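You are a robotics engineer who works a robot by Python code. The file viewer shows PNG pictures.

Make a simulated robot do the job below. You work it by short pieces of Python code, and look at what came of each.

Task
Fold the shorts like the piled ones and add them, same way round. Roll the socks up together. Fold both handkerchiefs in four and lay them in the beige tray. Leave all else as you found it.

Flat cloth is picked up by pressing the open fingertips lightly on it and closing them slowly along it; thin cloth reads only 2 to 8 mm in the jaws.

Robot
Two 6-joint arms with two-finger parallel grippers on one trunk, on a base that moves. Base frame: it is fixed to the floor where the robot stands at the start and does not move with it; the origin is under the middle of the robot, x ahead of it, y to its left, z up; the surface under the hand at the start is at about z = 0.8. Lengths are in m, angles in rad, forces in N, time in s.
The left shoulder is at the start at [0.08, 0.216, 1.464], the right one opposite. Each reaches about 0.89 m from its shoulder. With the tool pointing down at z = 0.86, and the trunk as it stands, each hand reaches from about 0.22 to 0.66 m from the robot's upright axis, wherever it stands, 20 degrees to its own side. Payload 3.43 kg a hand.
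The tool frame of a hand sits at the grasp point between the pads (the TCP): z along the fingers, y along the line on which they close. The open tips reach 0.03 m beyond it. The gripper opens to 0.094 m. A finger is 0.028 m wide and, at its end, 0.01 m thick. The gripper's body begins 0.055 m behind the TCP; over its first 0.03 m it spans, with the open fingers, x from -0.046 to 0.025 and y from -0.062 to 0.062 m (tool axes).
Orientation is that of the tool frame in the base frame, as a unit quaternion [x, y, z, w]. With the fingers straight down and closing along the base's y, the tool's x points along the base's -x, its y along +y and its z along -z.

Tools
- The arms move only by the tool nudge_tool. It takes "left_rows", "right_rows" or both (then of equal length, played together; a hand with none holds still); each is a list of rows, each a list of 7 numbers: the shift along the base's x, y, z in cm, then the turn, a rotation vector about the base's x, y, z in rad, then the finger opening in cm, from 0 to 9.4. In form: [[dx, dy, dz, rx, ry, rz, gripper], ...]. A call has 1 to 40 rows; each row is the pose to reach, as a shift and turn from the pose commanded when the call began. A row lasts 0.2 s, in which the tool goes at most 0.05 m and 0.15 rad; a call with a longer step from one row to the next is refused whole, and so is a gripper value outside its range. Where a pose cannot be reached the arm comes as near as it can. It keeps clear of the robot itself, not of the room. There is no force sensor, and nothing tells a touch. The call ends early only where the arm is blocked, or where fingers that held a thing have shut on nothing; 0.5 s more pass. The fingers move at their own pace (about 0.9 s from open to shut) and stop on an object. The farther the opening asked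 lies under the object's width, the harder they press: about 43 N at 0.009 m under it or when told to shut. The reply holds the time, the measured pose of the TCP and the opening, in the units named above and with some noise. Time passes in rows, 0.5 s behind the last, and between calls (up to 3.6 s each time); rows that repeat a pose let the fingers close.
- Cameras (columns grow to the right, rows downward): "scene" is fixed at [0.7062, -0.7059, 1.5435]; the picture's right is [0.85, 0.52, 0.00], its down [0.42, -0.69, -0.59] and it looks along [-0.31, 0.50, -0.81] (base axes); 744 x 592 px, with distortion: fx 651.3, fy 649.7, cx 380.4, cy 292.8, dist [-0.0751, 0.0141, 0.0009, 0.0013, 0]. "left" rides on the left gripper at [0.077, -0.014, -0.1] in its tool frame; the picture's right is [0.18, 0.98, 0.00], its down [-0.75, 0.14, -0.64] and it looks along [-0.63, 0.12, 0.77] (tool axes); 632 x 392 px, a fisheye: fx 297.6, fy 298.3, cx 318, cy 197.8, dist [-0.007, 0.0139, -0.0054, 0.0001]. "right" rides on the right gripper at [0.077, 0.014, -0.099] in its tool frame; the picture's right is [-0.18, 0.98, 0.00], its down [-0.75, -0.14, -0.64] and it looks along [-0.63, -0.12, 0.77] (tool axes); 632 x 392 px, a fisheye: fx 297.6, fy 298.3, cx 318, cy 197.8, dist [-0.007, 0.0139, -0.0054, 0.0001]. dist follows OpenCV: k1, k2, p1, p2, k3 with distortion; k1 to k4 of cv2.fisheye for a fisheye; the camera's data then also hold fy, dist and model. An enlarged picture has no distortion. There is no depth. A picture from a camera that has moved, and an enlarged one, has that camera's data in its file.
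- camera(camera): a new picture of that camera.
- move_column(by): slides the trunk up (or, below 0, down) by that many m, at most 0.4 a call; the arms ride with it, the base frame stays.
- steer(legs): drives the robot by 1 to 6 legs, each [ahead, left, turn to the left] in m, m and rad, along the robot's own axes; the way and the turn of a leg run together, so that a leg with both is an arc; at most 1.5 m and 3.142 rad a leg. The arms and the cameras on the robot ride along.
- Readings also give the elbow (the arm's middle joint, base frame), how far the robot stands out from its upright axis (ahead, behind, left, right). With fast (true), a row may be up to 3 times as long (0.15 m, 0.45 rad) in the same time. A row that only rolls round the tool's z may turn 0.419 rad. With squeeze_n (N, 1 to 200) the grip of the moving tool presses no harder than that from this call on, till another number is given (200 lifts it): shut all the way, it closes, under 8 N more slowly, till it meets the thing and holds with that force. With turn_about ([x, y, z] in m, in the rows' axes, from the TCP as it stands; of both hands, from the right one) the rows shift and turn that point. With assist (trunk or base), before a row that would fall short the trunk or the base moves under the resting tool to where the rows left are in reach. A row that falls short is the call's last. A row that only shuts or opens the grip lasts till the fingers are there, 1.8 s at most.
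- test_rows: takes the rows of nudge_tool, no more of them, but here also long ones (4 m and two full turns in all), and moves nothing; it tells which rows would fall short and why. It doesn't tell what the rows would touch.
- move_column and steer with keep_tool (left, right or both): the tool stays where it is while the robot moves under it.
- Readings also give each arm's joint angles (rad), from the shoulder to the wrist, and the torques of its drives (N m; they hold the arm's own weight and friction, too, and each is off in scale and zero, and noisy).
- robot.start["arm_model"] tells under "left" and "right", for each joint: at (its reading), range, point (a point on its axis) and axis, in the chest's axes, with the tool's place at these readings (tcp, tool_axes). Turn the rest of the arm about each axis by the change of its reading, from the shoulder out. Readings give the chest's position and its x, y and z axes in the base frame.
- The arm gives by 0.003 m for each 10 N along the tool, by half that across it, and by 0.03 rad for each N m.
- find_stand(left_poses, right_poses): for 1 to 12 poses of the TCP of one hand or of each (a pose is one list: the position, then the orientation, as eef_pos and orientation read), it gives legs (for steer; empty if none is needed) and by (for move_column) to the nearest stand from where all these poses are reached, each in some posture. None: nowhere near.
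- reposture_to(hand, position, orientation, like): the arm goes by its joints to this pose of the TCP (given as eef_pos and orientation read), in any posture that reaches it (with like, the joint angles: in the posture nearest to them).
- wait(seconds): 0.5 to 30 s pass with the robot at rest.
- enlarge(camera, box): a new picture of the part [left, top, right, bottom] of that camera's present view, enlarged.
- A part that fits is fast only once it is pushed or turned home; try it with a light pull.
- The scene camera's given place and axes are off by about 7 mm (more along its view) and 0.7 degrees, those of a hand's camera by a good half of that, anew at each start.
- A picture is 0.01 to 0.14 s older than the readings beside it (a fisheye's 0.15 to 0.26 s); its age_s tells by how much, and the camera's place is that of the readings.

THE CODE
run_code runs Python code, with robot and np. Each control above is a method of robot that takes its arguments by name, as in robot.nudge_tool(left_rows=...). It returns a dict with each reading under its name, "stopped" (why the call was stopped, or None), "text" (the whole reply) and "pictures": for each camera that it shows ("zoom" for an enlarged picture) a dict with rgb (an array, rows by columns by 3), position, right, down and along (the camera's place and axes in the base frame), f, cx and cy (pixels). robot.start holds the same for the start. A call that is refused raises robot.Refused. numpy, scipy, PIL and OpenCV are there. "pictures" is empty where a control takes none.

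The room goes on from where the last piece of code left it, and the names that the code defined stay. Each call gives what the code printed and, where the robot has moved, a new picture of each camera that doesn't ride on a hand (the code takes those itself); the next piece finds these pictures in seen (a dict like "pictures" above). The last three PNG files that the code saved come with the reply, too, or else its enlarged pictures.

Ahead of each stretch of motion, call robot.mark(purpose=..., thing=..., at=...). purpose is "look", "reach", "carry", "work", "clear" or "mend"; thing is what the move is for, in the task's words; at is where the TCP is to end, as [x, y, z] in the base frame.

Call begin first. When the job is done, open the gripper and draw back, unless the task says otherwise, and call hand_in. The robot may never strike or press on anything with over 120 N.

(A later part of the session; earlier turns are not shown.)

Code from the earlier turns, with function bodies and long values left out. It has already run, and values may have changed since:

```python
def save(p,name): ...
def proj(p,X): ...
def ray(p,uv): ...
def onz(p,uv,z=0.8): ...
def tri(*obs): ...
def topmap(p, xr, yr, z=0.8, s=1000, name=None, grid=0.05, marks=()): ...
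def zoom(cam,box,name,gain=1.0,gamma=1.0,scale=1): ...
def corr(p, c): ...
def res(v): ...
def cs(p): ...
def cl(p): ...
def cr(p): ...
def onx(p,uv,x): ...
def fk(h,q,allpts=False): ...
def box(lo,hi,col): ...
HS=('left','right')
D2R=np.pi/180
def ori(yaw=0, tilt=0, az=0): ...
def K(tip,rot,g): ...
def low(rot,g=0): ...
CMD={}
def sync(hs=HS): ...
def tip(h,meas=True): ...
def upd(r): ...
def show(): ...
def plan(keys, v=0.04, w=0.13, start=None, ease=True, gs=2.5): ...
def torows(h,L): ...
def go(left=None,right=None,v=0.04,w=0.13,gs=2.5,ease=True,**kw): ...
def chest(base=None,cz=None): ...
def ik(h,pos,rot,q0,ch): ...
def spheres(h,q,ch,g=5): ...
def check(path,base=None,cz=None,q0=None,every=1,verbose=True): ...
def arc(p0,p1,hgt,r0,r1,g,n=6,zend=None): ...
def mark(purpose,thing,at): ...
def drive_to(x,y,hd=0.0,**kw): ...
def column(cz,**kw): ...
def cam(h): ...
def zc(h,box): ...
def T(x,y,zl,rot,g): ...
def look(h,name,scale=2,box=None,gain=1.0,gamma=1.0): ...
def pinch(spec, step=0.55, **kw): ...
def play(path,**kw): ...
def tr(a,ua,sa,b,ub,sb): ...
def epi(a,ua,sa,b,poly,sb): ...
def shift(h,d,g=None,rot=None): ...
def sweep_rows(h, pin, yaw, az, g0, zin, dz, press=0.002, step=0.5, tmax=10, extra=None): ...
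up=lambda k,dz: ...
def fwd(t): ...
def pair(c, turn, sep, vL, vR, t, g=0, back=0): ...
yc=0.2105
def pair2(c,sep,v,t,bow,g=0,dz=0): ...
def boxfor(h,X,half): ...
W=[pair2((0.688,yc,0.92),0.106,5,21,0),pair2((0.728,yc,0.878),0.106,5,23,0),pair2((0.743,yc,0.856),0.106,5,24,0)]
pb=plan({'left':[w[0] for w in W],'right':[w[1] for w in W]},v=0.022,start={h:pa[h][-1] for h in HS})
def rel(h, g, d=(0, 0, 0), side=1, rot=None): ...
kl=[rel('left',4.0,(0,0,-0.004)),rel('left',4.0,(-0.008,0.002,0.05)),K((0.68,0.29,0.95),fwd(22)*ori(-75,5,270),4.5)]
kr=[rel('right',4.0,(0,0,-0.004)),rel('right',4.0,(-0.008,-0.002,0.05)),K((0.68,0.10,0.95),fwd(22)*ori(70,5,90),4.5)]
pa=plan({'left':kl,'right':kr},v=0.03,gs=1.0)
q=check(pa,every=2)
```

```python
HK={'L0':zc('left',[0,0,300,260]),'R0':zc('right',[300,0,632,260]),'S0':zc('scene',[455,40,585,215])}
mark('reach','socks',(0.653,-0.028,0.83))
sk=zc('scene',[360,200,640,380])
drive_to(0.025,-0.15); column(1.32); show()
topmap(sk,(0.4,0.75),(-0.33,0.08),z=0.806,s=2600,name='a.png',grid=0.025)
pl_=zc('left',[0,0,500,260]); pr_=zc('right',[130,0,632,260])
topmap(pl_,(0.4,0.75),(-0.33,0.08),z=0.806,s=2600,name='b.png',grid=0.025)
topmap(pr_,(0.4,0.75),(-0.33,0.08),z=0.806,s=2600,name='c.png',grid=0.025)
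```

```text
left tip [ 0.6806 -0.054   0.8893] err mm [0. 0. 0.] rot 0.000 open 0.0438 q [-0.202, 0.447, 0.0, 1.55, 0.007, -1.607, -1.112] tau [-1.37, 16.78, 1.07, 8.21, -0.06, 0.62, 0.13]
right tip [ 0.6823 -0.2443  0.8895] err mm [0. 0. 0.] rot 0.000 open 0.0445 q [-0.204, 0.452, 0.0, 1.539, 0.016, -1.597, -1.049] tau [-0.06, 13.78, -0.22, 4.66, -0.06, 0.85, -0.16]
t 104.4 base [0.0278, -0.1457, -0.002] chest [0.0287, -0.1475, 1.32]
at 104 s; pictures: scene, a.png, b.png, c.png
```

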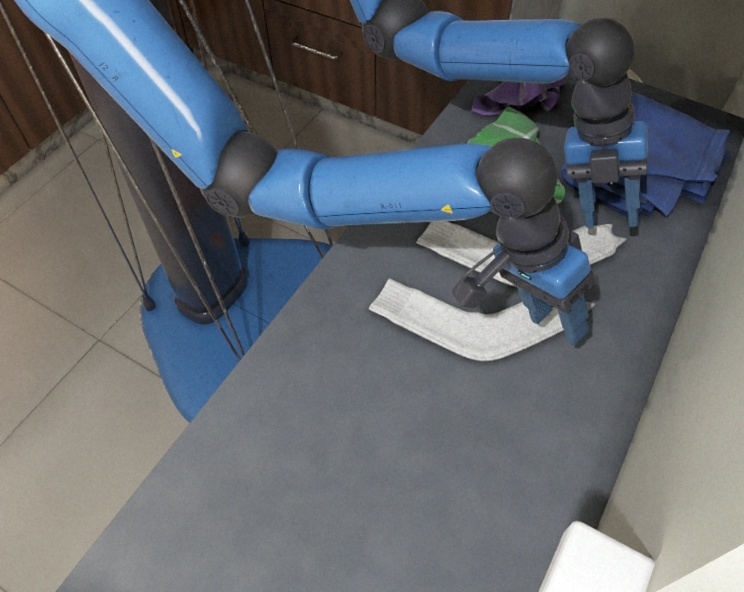

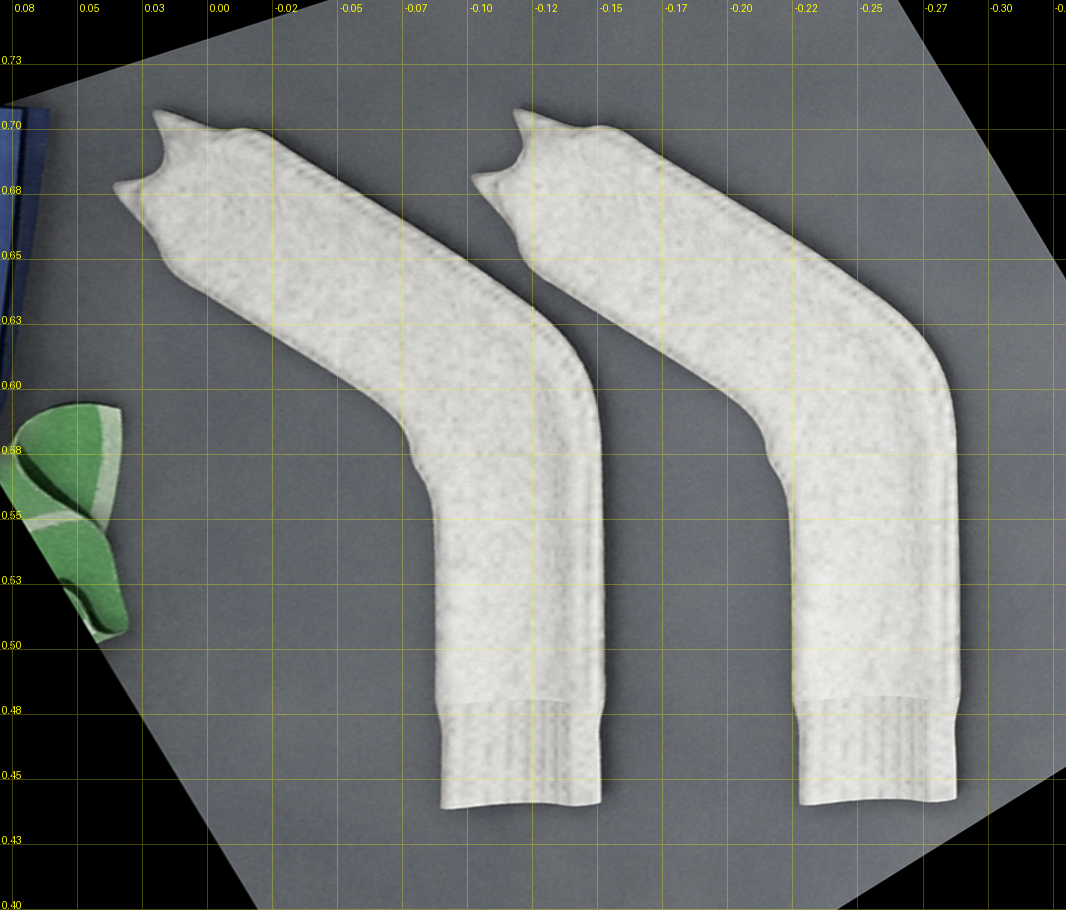

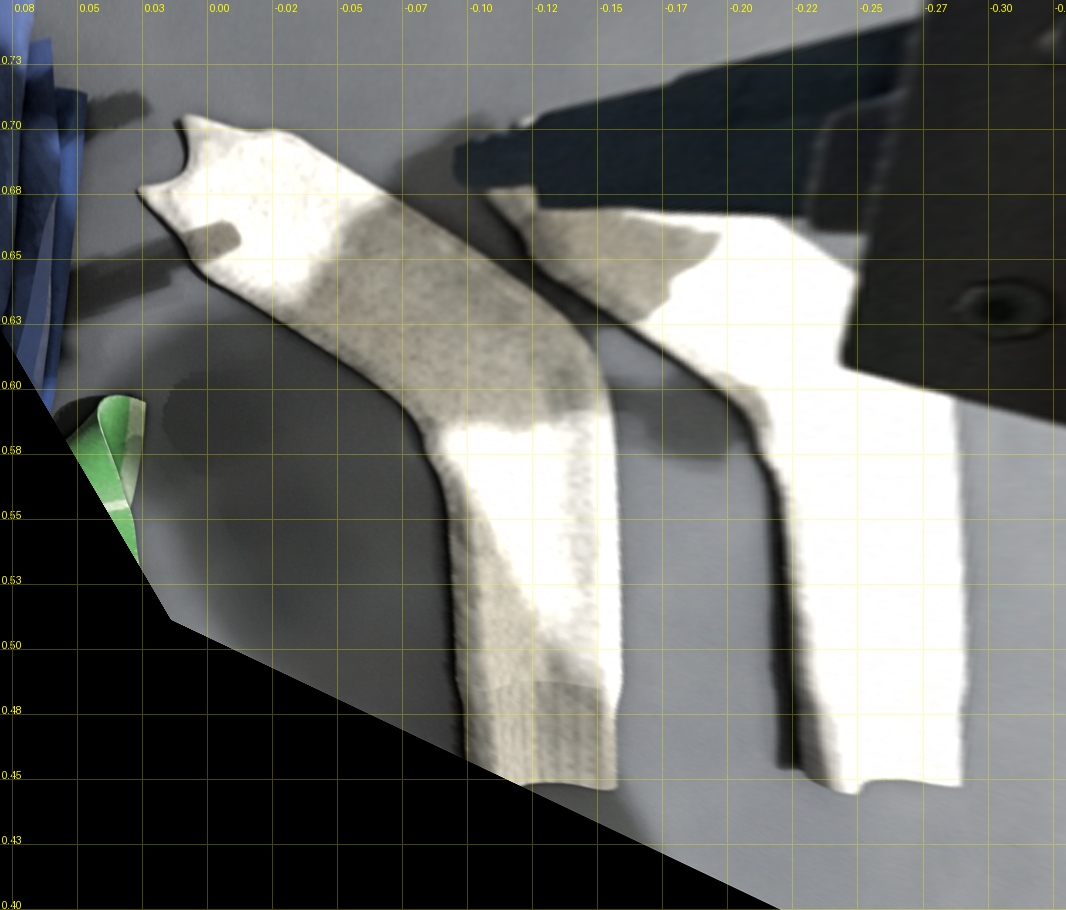

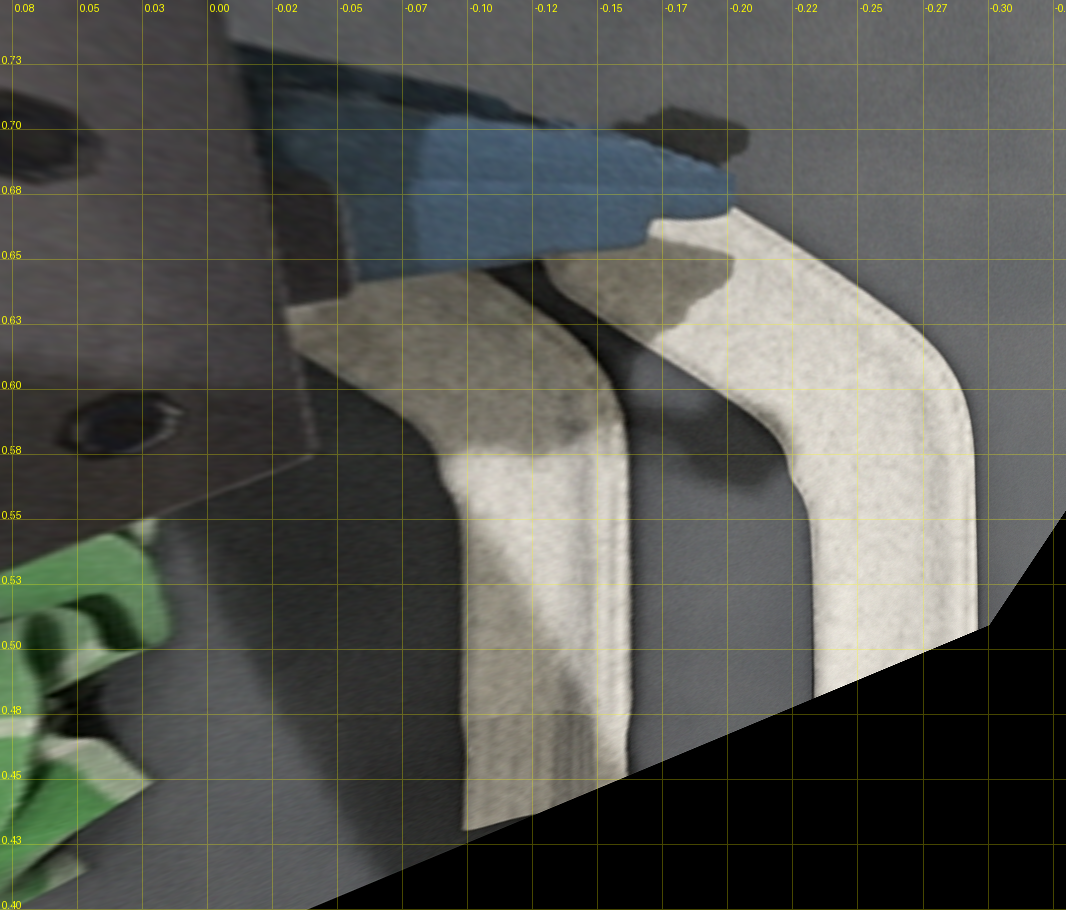

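```python
oL,oR=ori(-123.4,0),ori(0,0)
kl=[K((0.66,-0.047,0.85),ori(-112,5),4.5),K((0.652,-0.045,0.825),oL,4.5),K((0.652,-0.045,0.802),oL,4.5)]
kr=[K((0.53,-0.15,0.852),ori(12,6),4.5),K((0.508,-0.129,0.825),oR,4.5),K((0.508,-0.128,0.802),oR,4.5)]
pa=plan({'left':kl,'right':kr},v=[0.035,0.02,0.012]); q=check(pa,every=3)
d=np.array([0.002,-0.136,0])
kl2=[K((0.652,-0.065,0.85),oL,0),K((0.653,-0.113,0.868),oL,0),K((0.654,-0.174,0.852),oL,0),K((0.654,-0.181,0.813),oL,0)]
kr2=[K((0.508,-0.148,0.85),oR,0),K((0.509,-0.196,0.868),oR,0),K((0.51,-0.257,0.852),oR,0),K((0.51,-0.264,0.813),oR,0)]
pb=plan({'left':kl2,'right':kr2},v=0.025,start={h:pa[h][-1] for h in HS}); q=check(pb,every=2,q0=q)
```

```text
0 | l [-0.21  0.46  1.53  0.01 -1.62 -1.15] e0.000 wall0.101 sill0.45 tab0.148 | r [-0.22  0.43  1.57 -0.00 -1.63 -0.97] e0.000 wall0.113 sill0.25 tab0.149 | gap 0.103
 3 | l [-0.20  0.51  1.45  0.02 -1.69 -1.37] e0.000 wall0.102 sill0.45 tab0.147 | r [-0.33  0.36  1.68 -0.07 -1.77 -0.52] e0.000 wall0.175 sill0.31 tab0.149 | gap 0.079
 6 | l [-0.20  0.55  1.35  0.01 -1.74 -1.58] e0.000 wall0.100 sill0.45 tab0.137 | r [-0.43  0.33  1.71 -0.09 -1.87 -0.09] e0.000 wall0.225 sill0.35 tab0.141 | gap 0.066
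 9 | l [-0.21  0.58  1.23 -0.01 -1.75 -1.80] e0.000 wall0.101 sill0.45 tab0.120 | r [-0.51  0.32  1.67 -0.04 -1.92  0.34] e0.000 wall0.250 sill0.40 tab0.123 | gap 0.033
12 | l [-0.21  0.60  1.08  0.00 -1.69 -1.95] e0.000 wall0.102 sill0.45 tab0.086 | r [-0.53  0.32  1.54  0.00 -1.86  0.53] e0.000 wall0.255 sill0.43 tab0.086 | gap 0.020
13 | l [-0.21  0.60  1.06  0.00 -1.67 -1.95] e0.000 wall0.102 sill0.45 tab0.080 | r [-0.53  0.32  1.53  0.00 -1.84  0.53] e0.000 wall0.255 sill0.43 tab0.080 | gap 0.020
 0 | l [-0.21  0.61  1.11  0.00 -1.72 -1.94] e0.000 wall0.102 sill0.45 tab0.096 | r [-0.52  0.32  1.57  0.00 -1.89  0.52] e0.000 wall0.255 sill0.42 tab0.096 | gap 0.020
 2 | l [-0.26  0.64  1.17  0.00 -1.81 -1.90] e0.000 wall0.102 sill0.42 tab0.134 | r [-0.47  0.31  1.70  0.00 -2.01  0.47] e0.002 wall0.255 sill0.39 tab0.133 | gap 0.028
 4 | l [-0.34  0.70  1.10  0.00 -1.80 -1.81] e0.000 wall0.101 sill0.36 tab0.145 | r [-0.36  0.25  1.81  0.00 -2.01  0.36] e0.013 wall0.255 sill0.35 tab0.137 | gap 0.041
 6 | l [-0.42  0.77  0.92  0.00 -1.69 -1.73] e0.000 wall0.100 sill0.32 tab0.130 | r [-0.26  0.21  1.83  0.00 -2.01  0.25] e0.007 wall0.254 sill0.32 tab0.125 | gap 0.046
 8 | l [-0.43  0.79  0.75  0.00 -1.55 -1.72] e0.000 wall0.100 sill0.32 tab0.091 | r [-0.24  0.19  1.74  0.00 -1.93  0.24] e0.000 wall0.253 sill0.32 tab0.091 | gap 0.046
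at 104 s; pictures: none, as the robot has not moved
```

```python
oR=ori(0,7)
kr=[K((0.53,-0.15,0.852),ori(12,9),4.5),T(0.51,-0.129,0.825,oR,4.5),T(0.51,-0.128,0.8015,oR,4.5)]
kl[-1]=K((0.652,-0.045,0.8015),oL,4.5)
go(left=kl,right=kr,v=[0.035,0.02,0.012]); show()
mark('carry','socks',(0.654,-0.181,0.843))
pinch({'left':(0,0,0),'right':(0,0,0)},step=0.6); show()
pl_=look('left','a.png',1.5);pr_=look('right','b.png',1.5)
```

```text
left tip [ 0.6521 -0.0452  0.8028] err mm [ 0.1 -0.2  1.3] rot 0.002 open 0.0439 q [-0.201, 0.597, 0.0, 1.077, -0.002, -1.674, -1.948] tau [-0.39, 17.63, 1.01, 7.71, 0.01, 0.04, 0.18]
right tip [ 0.5099 -0.128   0.8037] err mm [-0.1 -0.   0.5] rot 0.004 open 0.0445 q [-0.567, 0.257, 0.0, 1.613, -0.068, -1.763, 0.548] tau [0.52, 10.45, -0.1, 3.99, -0.04, 0.14, -0.16]
t 107.3 base [0.0277, -0.1457, -0.002] chest [0.0277, -0.1475, 1.3202]
left tip [ 0.6524 -0.0454  0.8026] err mm [ 0.4 -0.4  1.1] rot 0.003 open 0.0034 q [-0.199, 0.599, 0.0, 1.075, 0.002, -1.672, -1.953] tau [-0.73, 16.88, 0.93, 7.09, -0.01, 0.06, 0.09]
right tip [ 0.5098 -0.1278  0.8038] err mm [-0.2  0.2  0.6] rot 0.004 open 0.0054 q [-0.569, 0.255, 0.0, 1.614, -0.068, -1.763, 0.545] tau [0.0, 9.9, -0.14, 4.03, 0.06, 0.15, -0.17]
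t 114.5 base [0.0277, -0.1457, -0.002] chest [0.0278, -0.1476, 1.32]
at 115 s; pictures: scene, a.png, b.png
```

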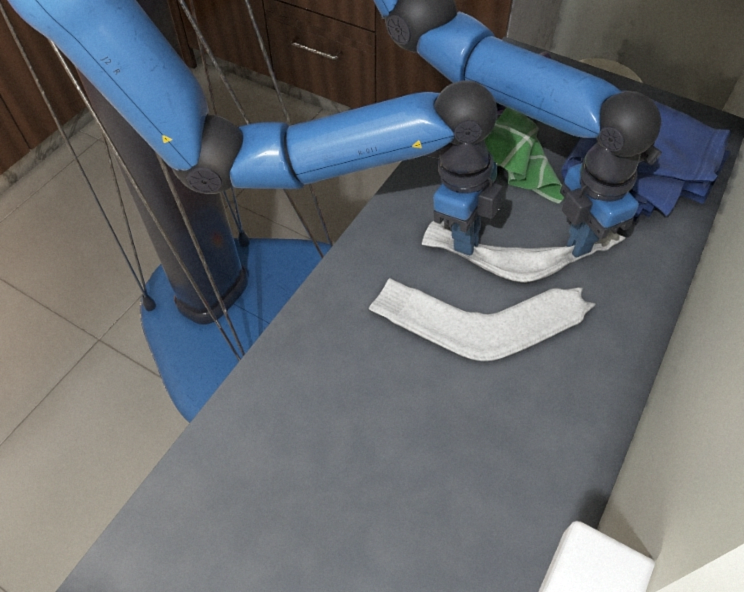

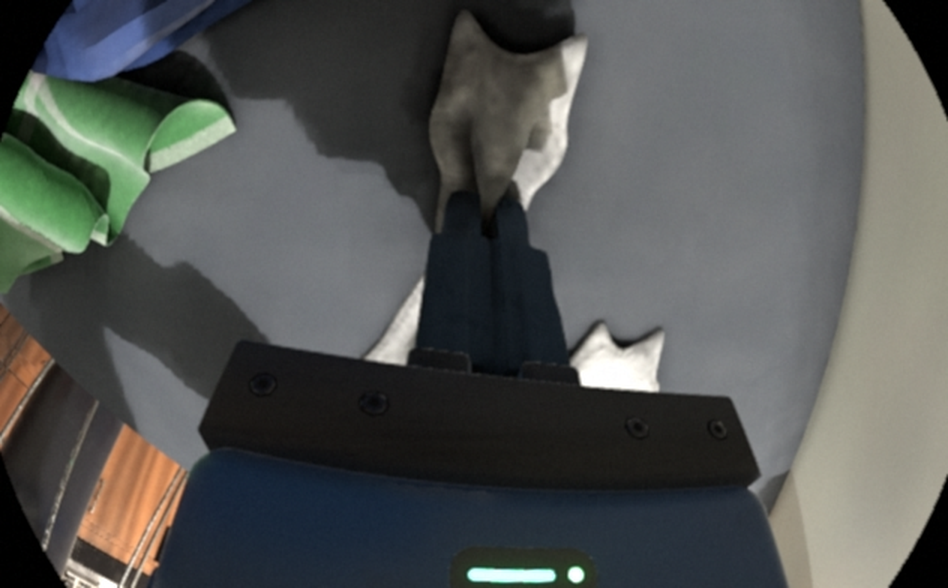

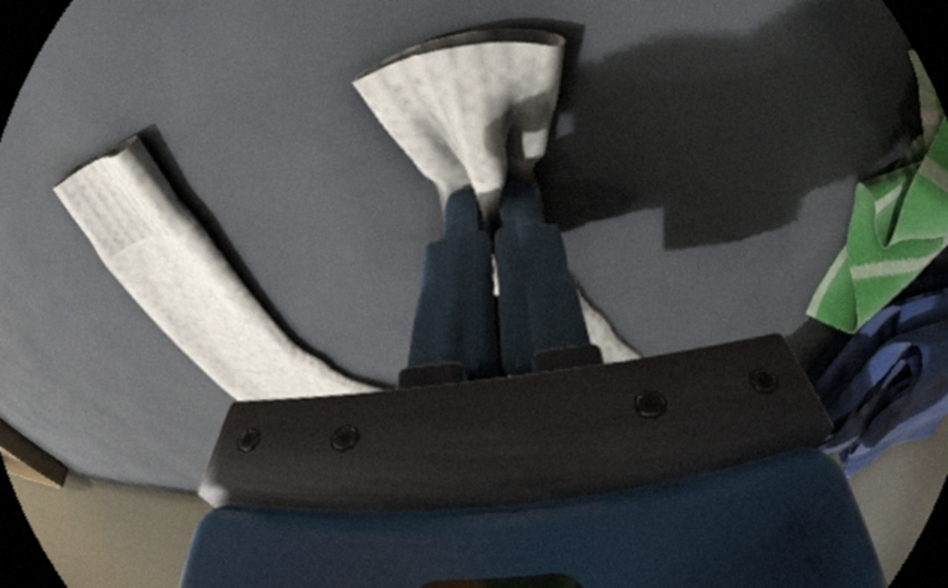

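```python
kl2=[K((0.652,-0.06,0.848),oL,0),K((0.653,-0.113,0.865),oL,0),K((0.654,-0.176,0.85),oL,0),K((0.654,-0.181,0.812),oL,0)]
kr2=[K((0.51,-0.143,0.848),oR,0),K((0.511,-0.196,0.865),ori(0,8),0),K((0.512,-0.259,0.85),oR,0),K((0.512,-0.264,0.813),oR,0)]
go(left=kl2,right=kr2,v=[0.03,0.03,0.03,0.018]); show()
pl_=look('left','a.png',1.5);pr_=look('right','b.png',1.5)
ps_=look('scene','c.png',1.5,[350,230,620,390],1.0,1.3)
```

```text
left tip [ 0.6545 -0.1811  0.8116] err mm [ 0.5 -0.1 -0.4] rot 0.003 open 0.0034 q [-0.422, 0.782, 0.0, 0.773, 0.002, -1.553, -1.73] tau [-0.44, 21.67, 1.02, 8.83, -0.08, 0.02, 0.09]
right tip [ 0.5112 -0.2645  0.812 ] err mm [-0.8 -0.5 -1. ] rot 0.005 open 0.0033 q [-0.264, 0.119, 0.0, 1.824, -0.031, -1.827, 0.25] tau [-0.11, 8.39, -0.17, 4.72, -0.11, -0.05, -0.1]
t 116.8 base [0.0277, -0.1457, -0.002] chest [0.0286, -0.1477, 1.32]
at 117 s; pictures: scene, a.png, b.png, c.png
```

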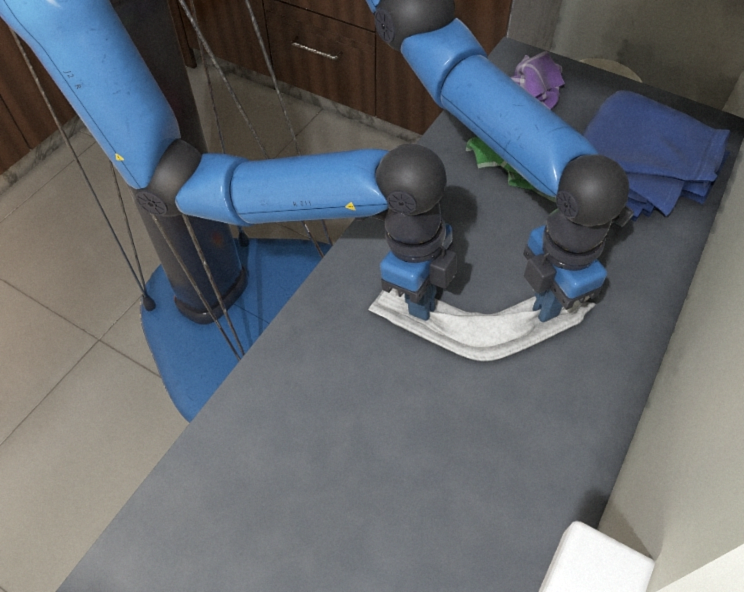

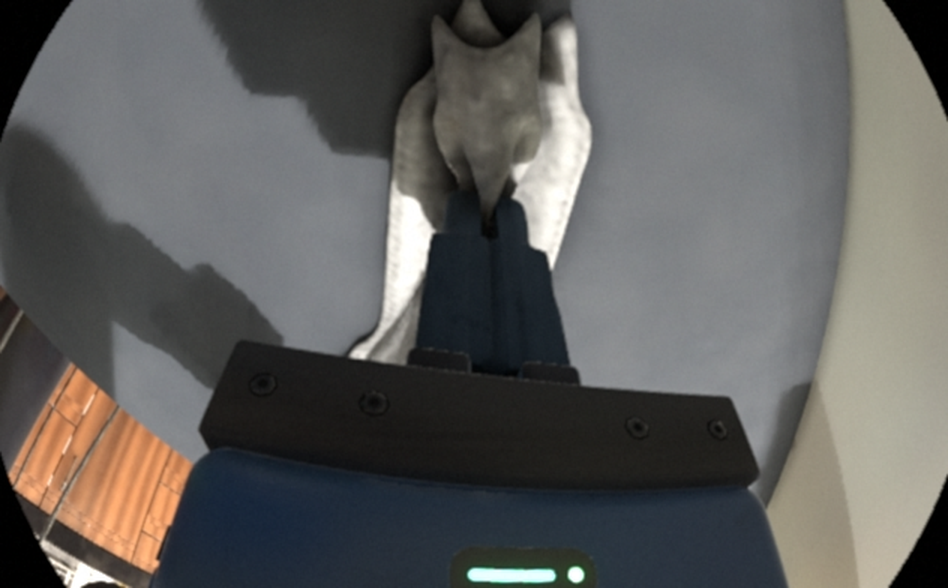

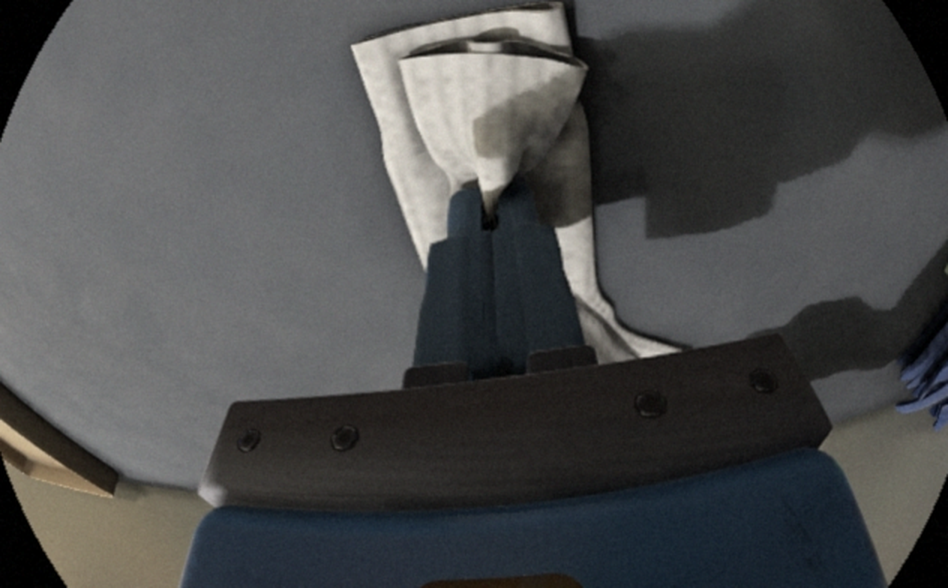

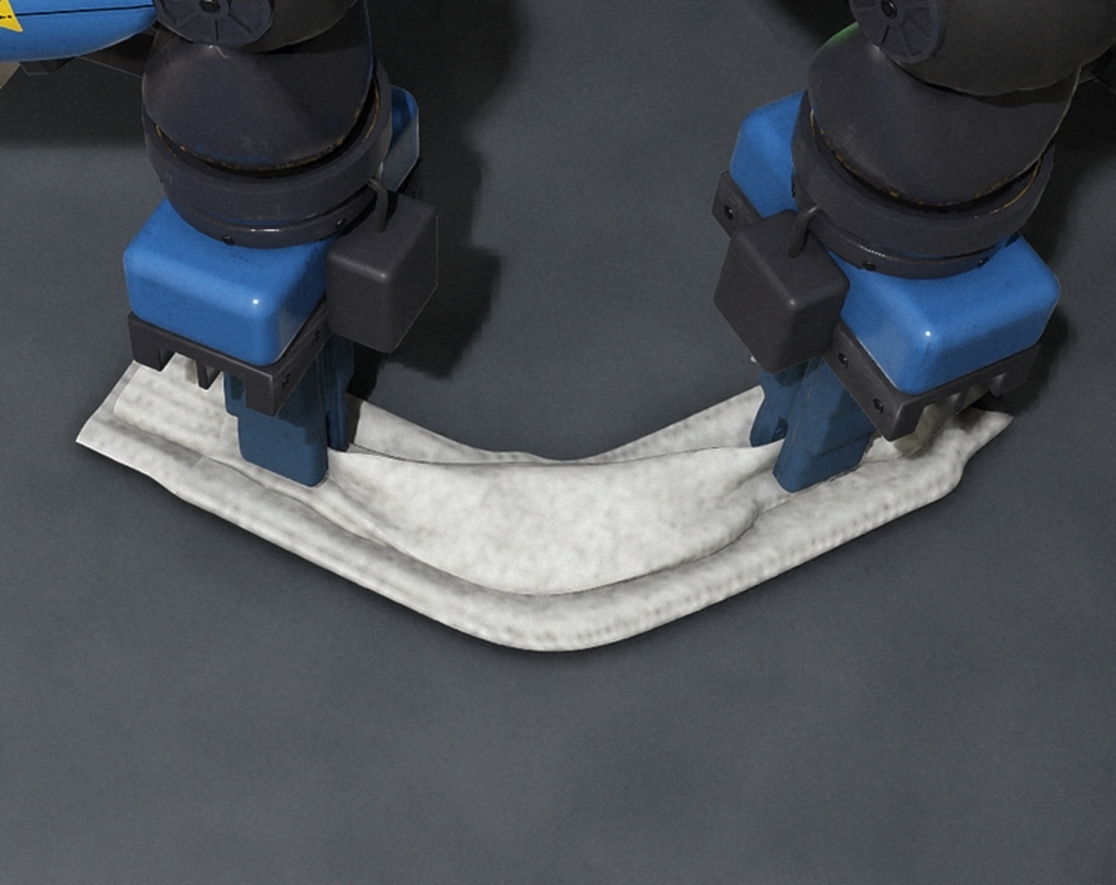

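```python
kl=[K((0.654,-0.181,0.8078),oL,1.5),K((0.654,-0.181,0.8072),oL,4.6),K((0.645,-0.165,0.855),oL,4.8),K((0.58,-0.07,0.905),ori(-95,14),5.0)]
kr=[K((0.512,-0.264,0.809),oR,1.5),K((0.512,-0.264,0.8085),oR,4.6),K((0.52,-0.268,0.853),ori(-5,9),5.0),K((0.62,-0.285,0.868),ori(-33.4,2),5.6)]
pa=plan({'left':kl,'right':kr},v=0.035,gs=1.1); q=check(pa,every=3)
mark('clear','socks',kr[-1][0])
if play(pa):
    mark('reach','socks',(0.682,-0.135,0.832)); drive_to(0.025,-0.01)
show()
ps_=look('scene','c.png',1.5,[350,230,620,390],1.0,1.3)
pr_=look('right','b.png',1.5,[60,0,570,260])
topmap(pr_,(0.55,0.76),(-0.3,-0.06),z=0.808,s=4000,name='a.png',grid=0.01)
```

```text
0 | l [-0.43  0.80  0.74  0.00 -1.53 -1.72] e0.000 wall0.100 sill0.32 tab0.088 | r [-0.26  0.12  1.82 -0.03 -1.82  0.24] e0.000 wall0.265 sill0.33 tab0.088 | gap 0.057
 3 | l [-0.43  0.80  0.72  0.00 -1.52 -1.72] e0.000 wall0.100 sill0.32 tab0.085 | r [-0.26  0.12  1.82 -0.03 -1.81  0.24] e0.000 wall0.265 sill0.34 tab0.086 | gap 0.057
 6 | l [-0.40  0.65  1.19 -0.01 -1.80 -1.66] e0.000 wall0.119 sill0.35 tab0.145 | r [-0.23  0.19  1.88 -0.04 -1.94  0.39] e0.000 wall0.251 sill0.31 tab0.134 | gap 0.061
 9 | l [-0.34  0.39  1.74 -0.07 -1.92 -1.41] e0.000 wall0.181 sill0.43 tab0.157 | r [-0.17  0.43  1.57 -0.01 -1.95  0.68] e0.000 wall0.170 sill0.25 tab0.145 | gap 0.073
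10 | l [-0.32  0.33  1.82 -0.08 -1.92 -1.37] e0.000 wall0.196 sill0.46 tab0.149 | r [-0.15  0.49  1.47 -0.01 -1.92  0.73] e0.000 wall0.148 sill0.24 tab0.145 | gap 0.081
left tip [0.5778 0.0626 0.9048] err mm [0. 0. 0.] rot 0.000 open 0.0493 q [-0.314, 0.325, 0.0, 1.831, -0.077, -1.923, -1.379] tau [-0.96, 14.04, 1.01, 7.89, 0.01, 0.3, 0.08]
right tip [ 0.6166 -0.1528  0.8675] err mm [0. 0. 0.] rot 0.000 open 0.0554 q [-0.161, 0.487, 0.0, 1.47, -0.007, -1.925, 0.735] tau [0.3, 14.33, -0.26, 4.71, -0.05, 0.12, -0.17]
t 121.7 base [0.0251, -0.0114, -0.008] chest [0.026, -0.0135, 1.32]
at 122 s; pictures: scene, c.png, b.png, a.png
```

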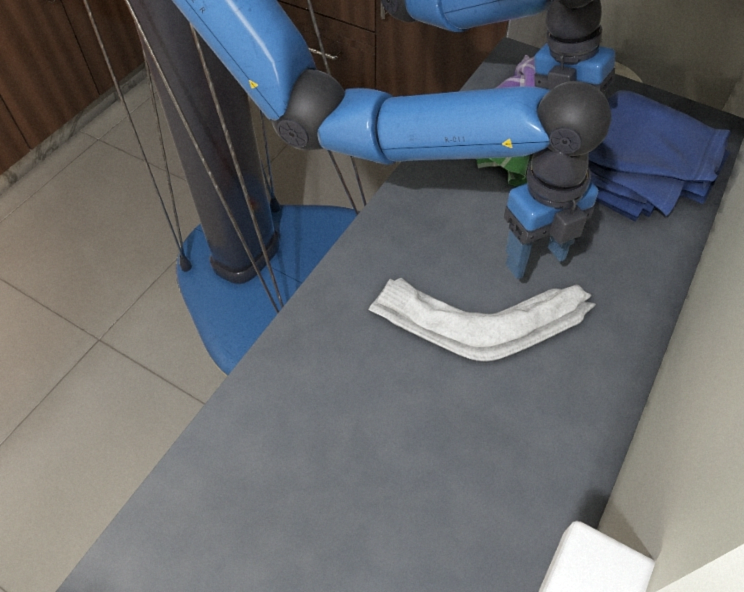

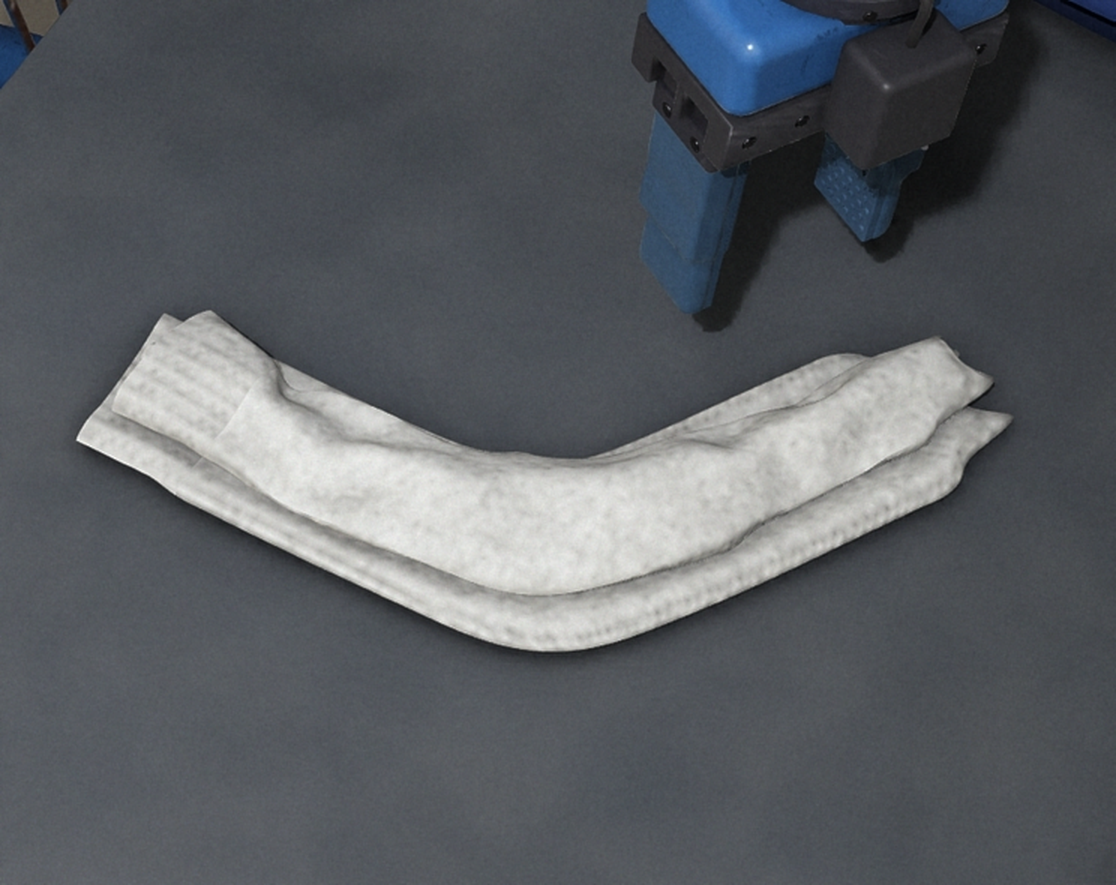

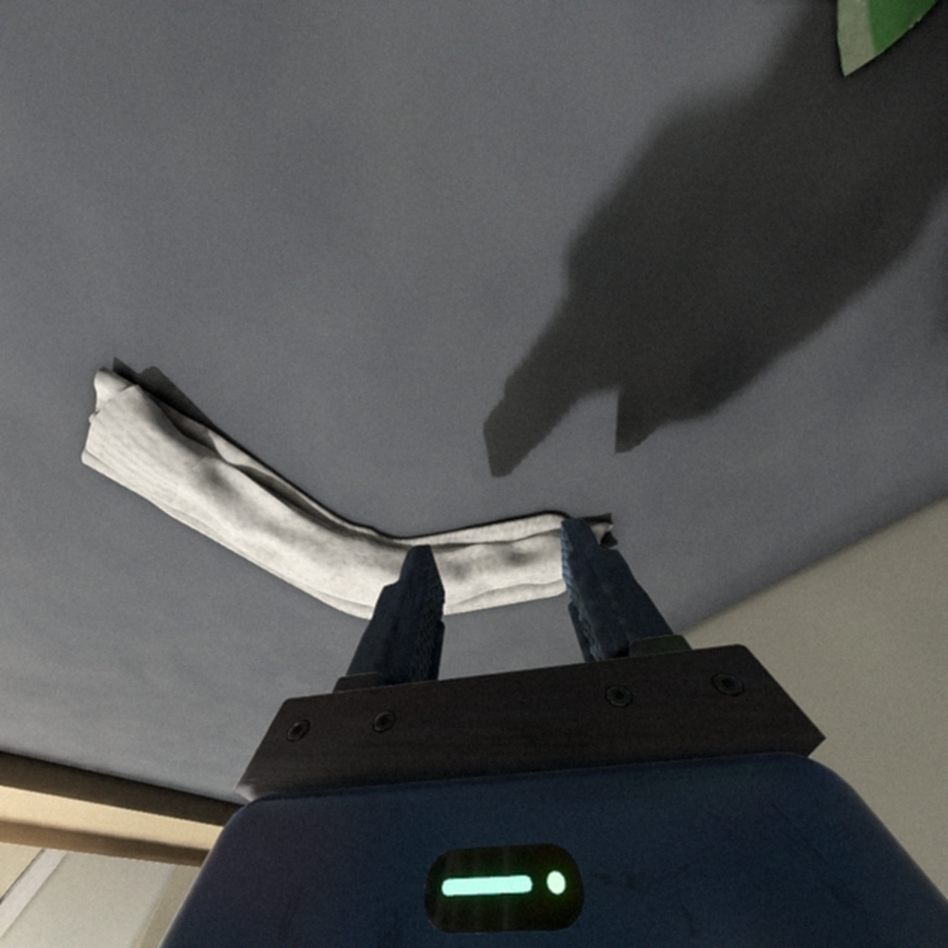

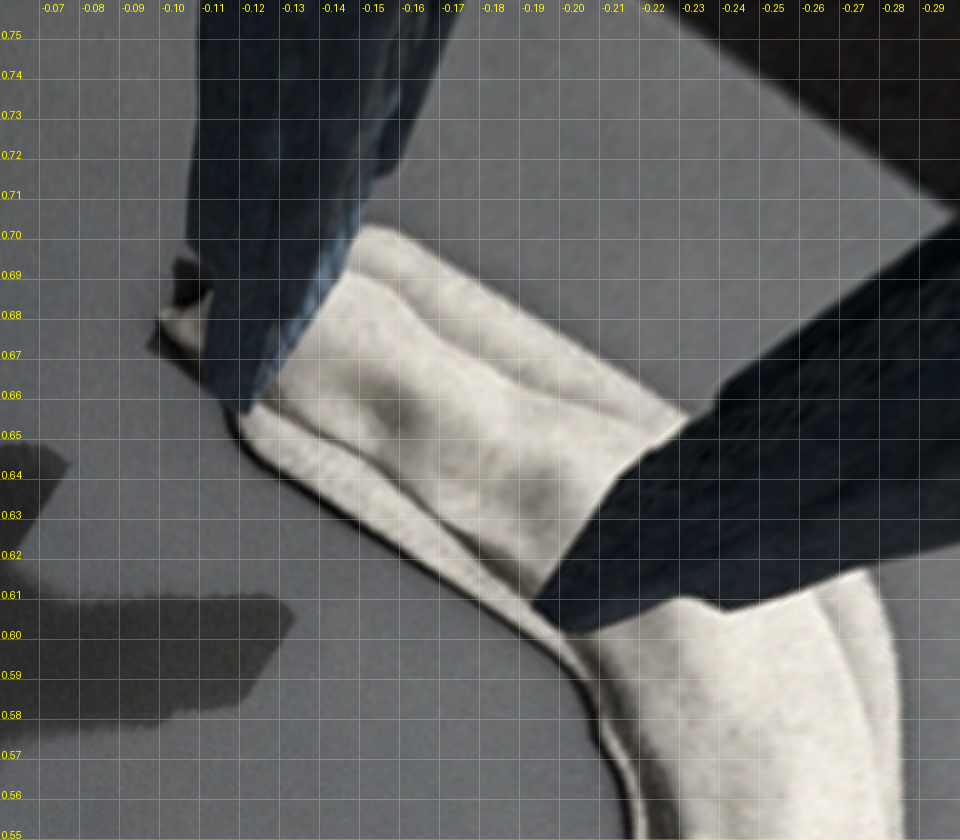

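```python
AZ=-123.4; U=np.array([np.cos(AZ*D2R),np.sin(AZ*D2R),0]); TOE=np.array([0.694,-0.109,0])
def S(s,z): return TOE+U*s+[0,0,z]
L=sweep_rows('right',S(0.05,0)[:2],-33.4,AZ,6.0,0.8058,0.0055,press=0.0015)
pa=plan({'right':[up(L[0],0.04),L[0]]},v=[0.03,0.015]); q=check(pa,every=2)
play(pa); show(); print('lowest',tip('right')[2]-low(L[0][1],6.0))
pr_=look('right','a.png',1.5,[200,50,440,210],1.3,0.9)
mark('work','socks',L[-1][0])
play({'right':L[1:]}); show()
pr_=look('right','b.png',1.5,[200,50,440,210],1.3,0.9)
ps_=look('scene','c.png',1.5,[470,230,640,370],1.2,1.1)
```

```text
0 | r [-0.17  0.56  1.33 -0.02 -1.88  0.74] e0.000 wall0.128 sill0.36 tab0.141 | gap 0.076
 2 | r [-0.21  0.79  0.85 -0.06 -1.70  0.77] e0.000 wall0.076 sill0.37 tab0.116 | gap 0.077
 4 | r [-0.21  0.80  0.73 -0.06 -1.59  0.78] e0.000 wall0.076 sill0.38 tab0.086 | gap 0.087
 5 | r [-0.21  0.81  0.68 -0.06 -1.55  0.78] e0.000 wall0.076 sill0.38 tab0.077 | gap 0.087
left tip [0.5771 0.062  0.9051] err mm [-0.7 -0.6  0.3] rot 0.000 open 0.0493 q [-0.314, 0.325, 0.0, 1.831, -0.077, -1.923, -1.379] tau [-0.81, 14.25, 1.08, 7.64, -0.1, 0.27, 0.13]
right tip [ 0.6825 -0.1266  0.8034] err mm [-0.4 -0.8  1.6] rot 0.006 open 0.0604 q [-0.209, 0.805, 0.0, 0.698, -0.059, -1.56, 0.789] tau [0.01, 16.81, -0.11, 3.98, -0.02, 0.09, -0.15]
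t 123.4 base [0.0251, -0.0117, -0.008] chest [0.025, -0.014, 1.3201]
lowest 0.8000802668643977
left tip [0.5776 0.0624 0.9048] err mm [-0.2 -0.2  0. ] rot 0.000 open 0.0493 q [-0.314, 0.325, 0.0, 1.831, -0.077, -1.923, -1.379] tau [-0.76, 14.35, 1.1, 7.76, -0.01, 0.33, 0.13]
right tip [ 0.668  -0.1479  0.8046] err mm [-0.1  0.4  0.8] rot 0.002 open 0.0046 q [-0.204, 0.789, 0.0, 0.726, -0.124, -1.639, 0.78] tau [0.9, 16.24, -0.23, 3.89, -0.56, 0.24, -0.19]
t 126.2 base [0.0251, -0.0117, -0.008] chest [0.0258, -0.0135, 1.32]
at 126 s; pictures: scene, a.png, b.png, c.png
```

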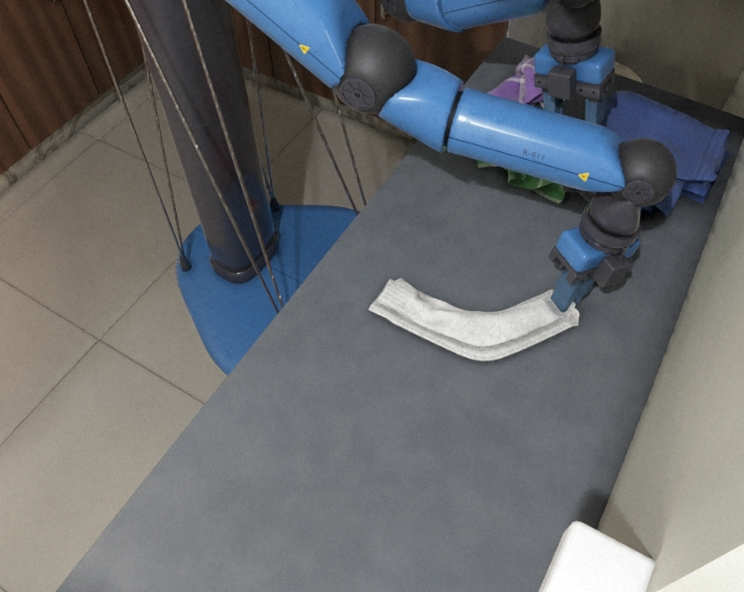

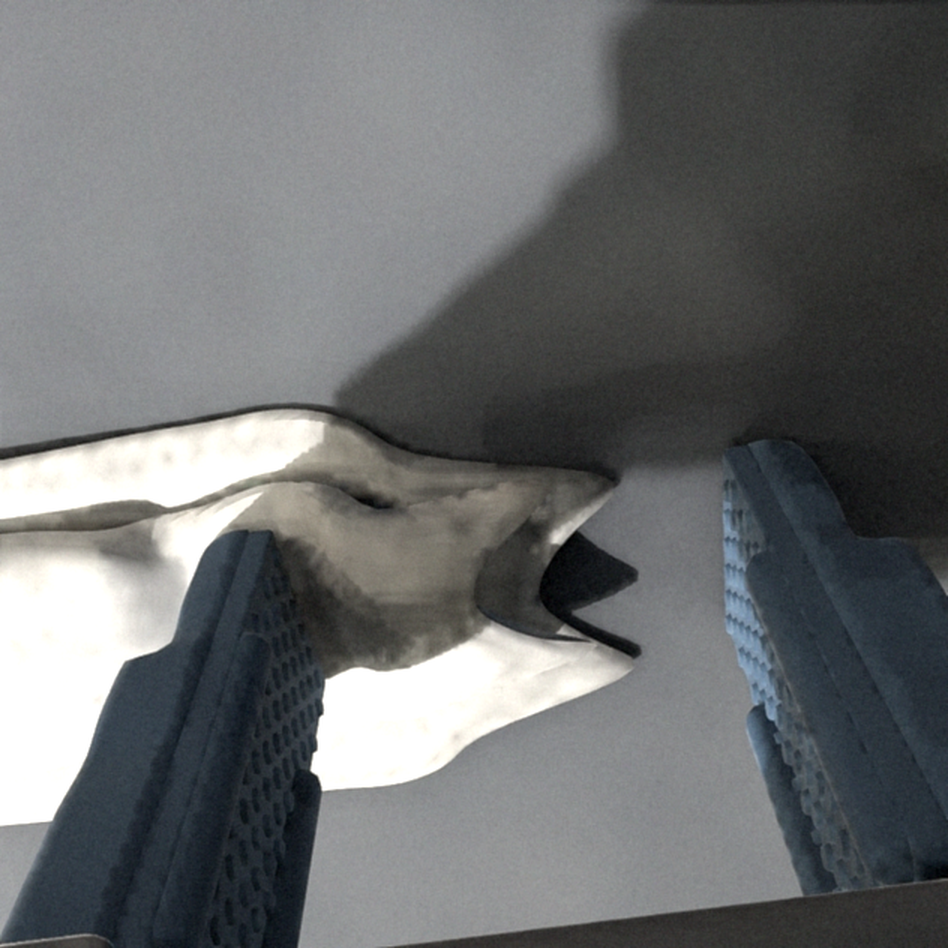

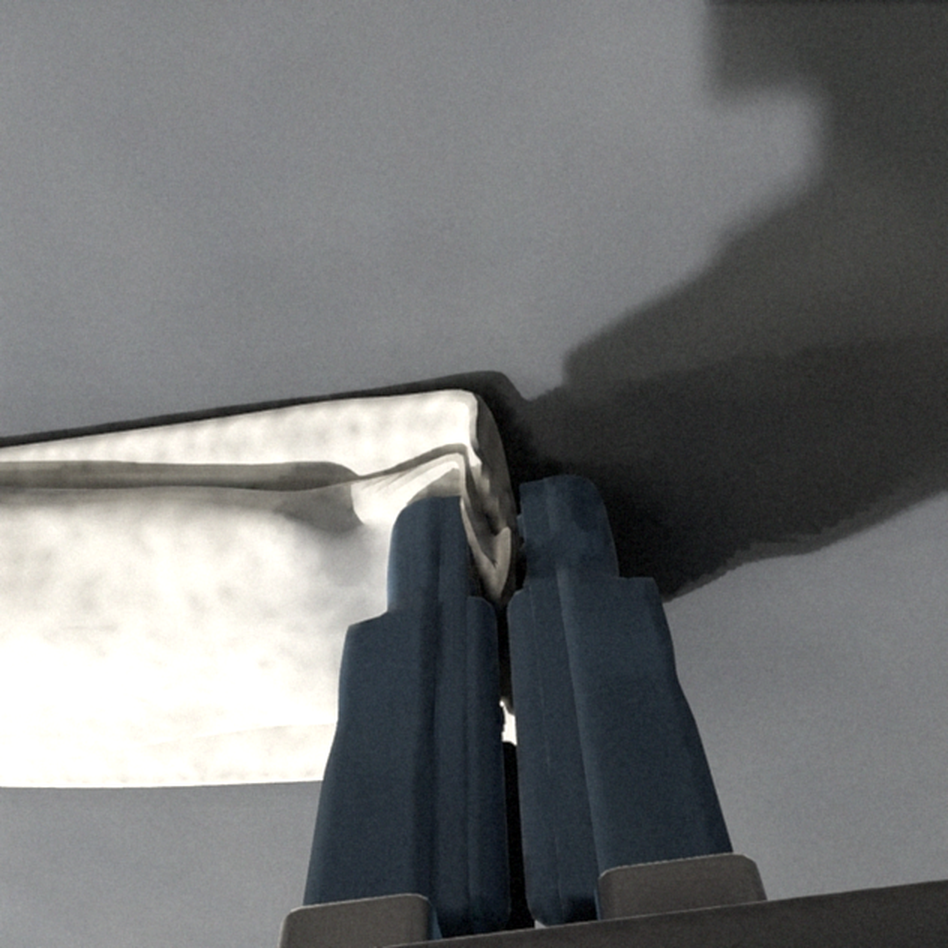

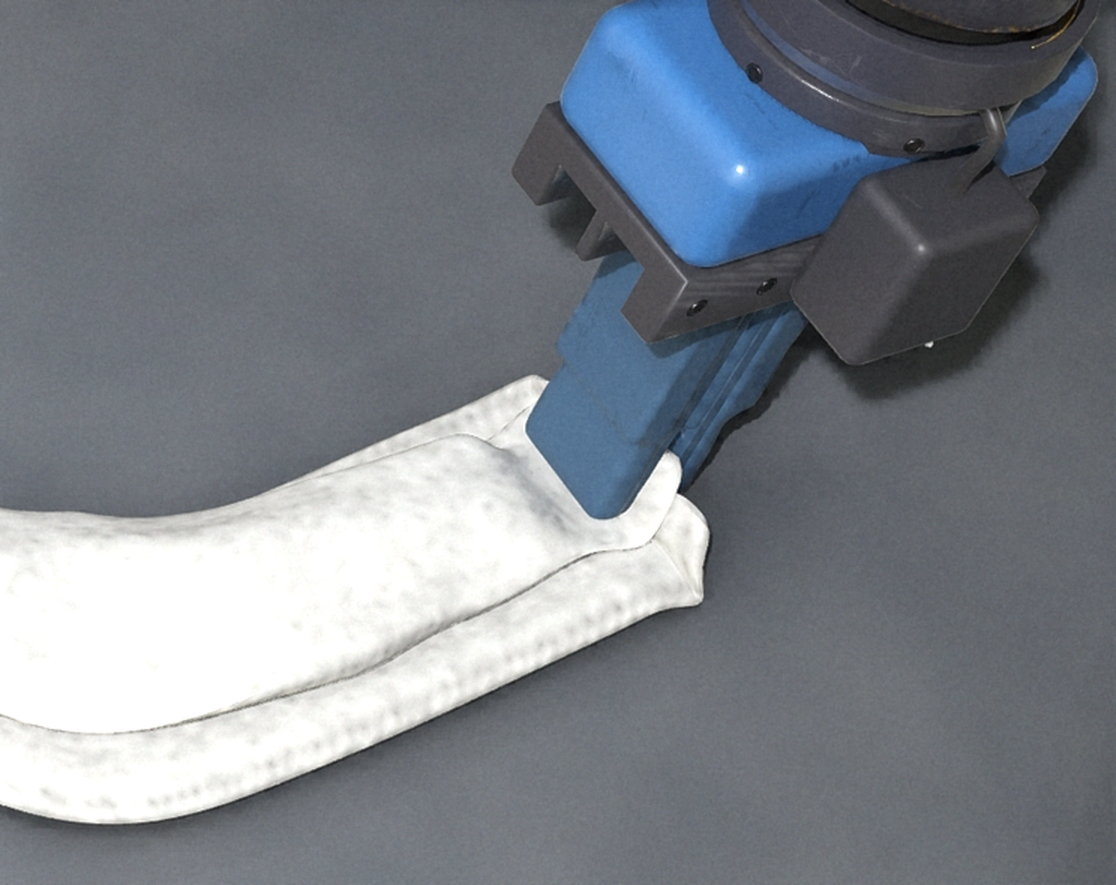

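```python
def lean(t,az=None,yaw=None):
    az=AZ if az is None else az
    return ori(az+90 if yaw is None else yaw,t,az+180)   # t>0: the hand's body leans the way the roll goes
kr=[K(S(0.054,0.824),lean(8),0),K(S(0.078,0.841),lean(35),0),K(S(0.102,0.829),lean(59),0)]
pa=plan({'right':kr},v=0.02,w=0.13); q=check(pa,every=2)
mark('work','socks',kr[-1][0])
play(pa); show()
pr_=look('right','b.png',1.5,[200,50,440,210],1.3,0.9)
ps_=look('scene','c.png',1.5,[440,230,640,390],1.2,1.1)
pl_=look('left','a.png',1.5,boxfor('left',S(0.1,0.82),60),1.0,1.2)
```

```text
0 | r [-0.18  0.73  0.86 -0.08 -1.66  0.75] e0.000 wall0.090 sill0.36 tab0.082 | gap 0.102
 2 | r [-0.10  0.57  1.18  0.10 -1.67  0.69] e0.000 wall0.107 sill0.32 tab0.096 | gap 0.115
 4 | r [ 0.00  0.45  1.37  0.31 -1.61  0.62] e0.000 wall0.128 sill0.29 tab0.093 | gap 0.143
 6 | r [ 0.11  0.36  1.46  0.54 -1.52  0.52] e0.000 wall0.150 sill0.26 tab0.079 | gap 0.179
 8 | r [ 0.22  0.28  1.44  0.79 -1.41  0.35] e0.000 wall0.161 sill0.25 tab0.052 | gap 0.219
10 | r [ 0.30  0.25  1.35  1.01 -1.35  0.17] e0.000 wall0.168 sill0.26 tab0.024 | gap 0.252
left tip [0.5778 0.0621 0.9047] err mm [-0.1 -0.5 -0.1] rot 0.003 open 0.0493 q [-0.314, 0.325, 0.0, 1.831, -0.077, -1.923, -1.379] tau [-0.75, 14.52, 1.2, 8.09, -0.1, 0.33, 0.13]
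right tip [ 0.6382 -0.1944  0.8288] err mm [ 0.3 -0.2 -0.2] rot 0.005 open 0.0043 q [0.293, 0.25, 0.0, 1.353, 1.002, -1.349, 0.175] tau [-0.08, 11.41, -0.16, 4.95, 1.03, 0.24, -0.07]
t 128.9 base [0.0251, -0.0117, -0.008] chest [0.0261, -0.0139, 1.32]
at 130 s; pictures: scene, b.png, c.png, a.png
```

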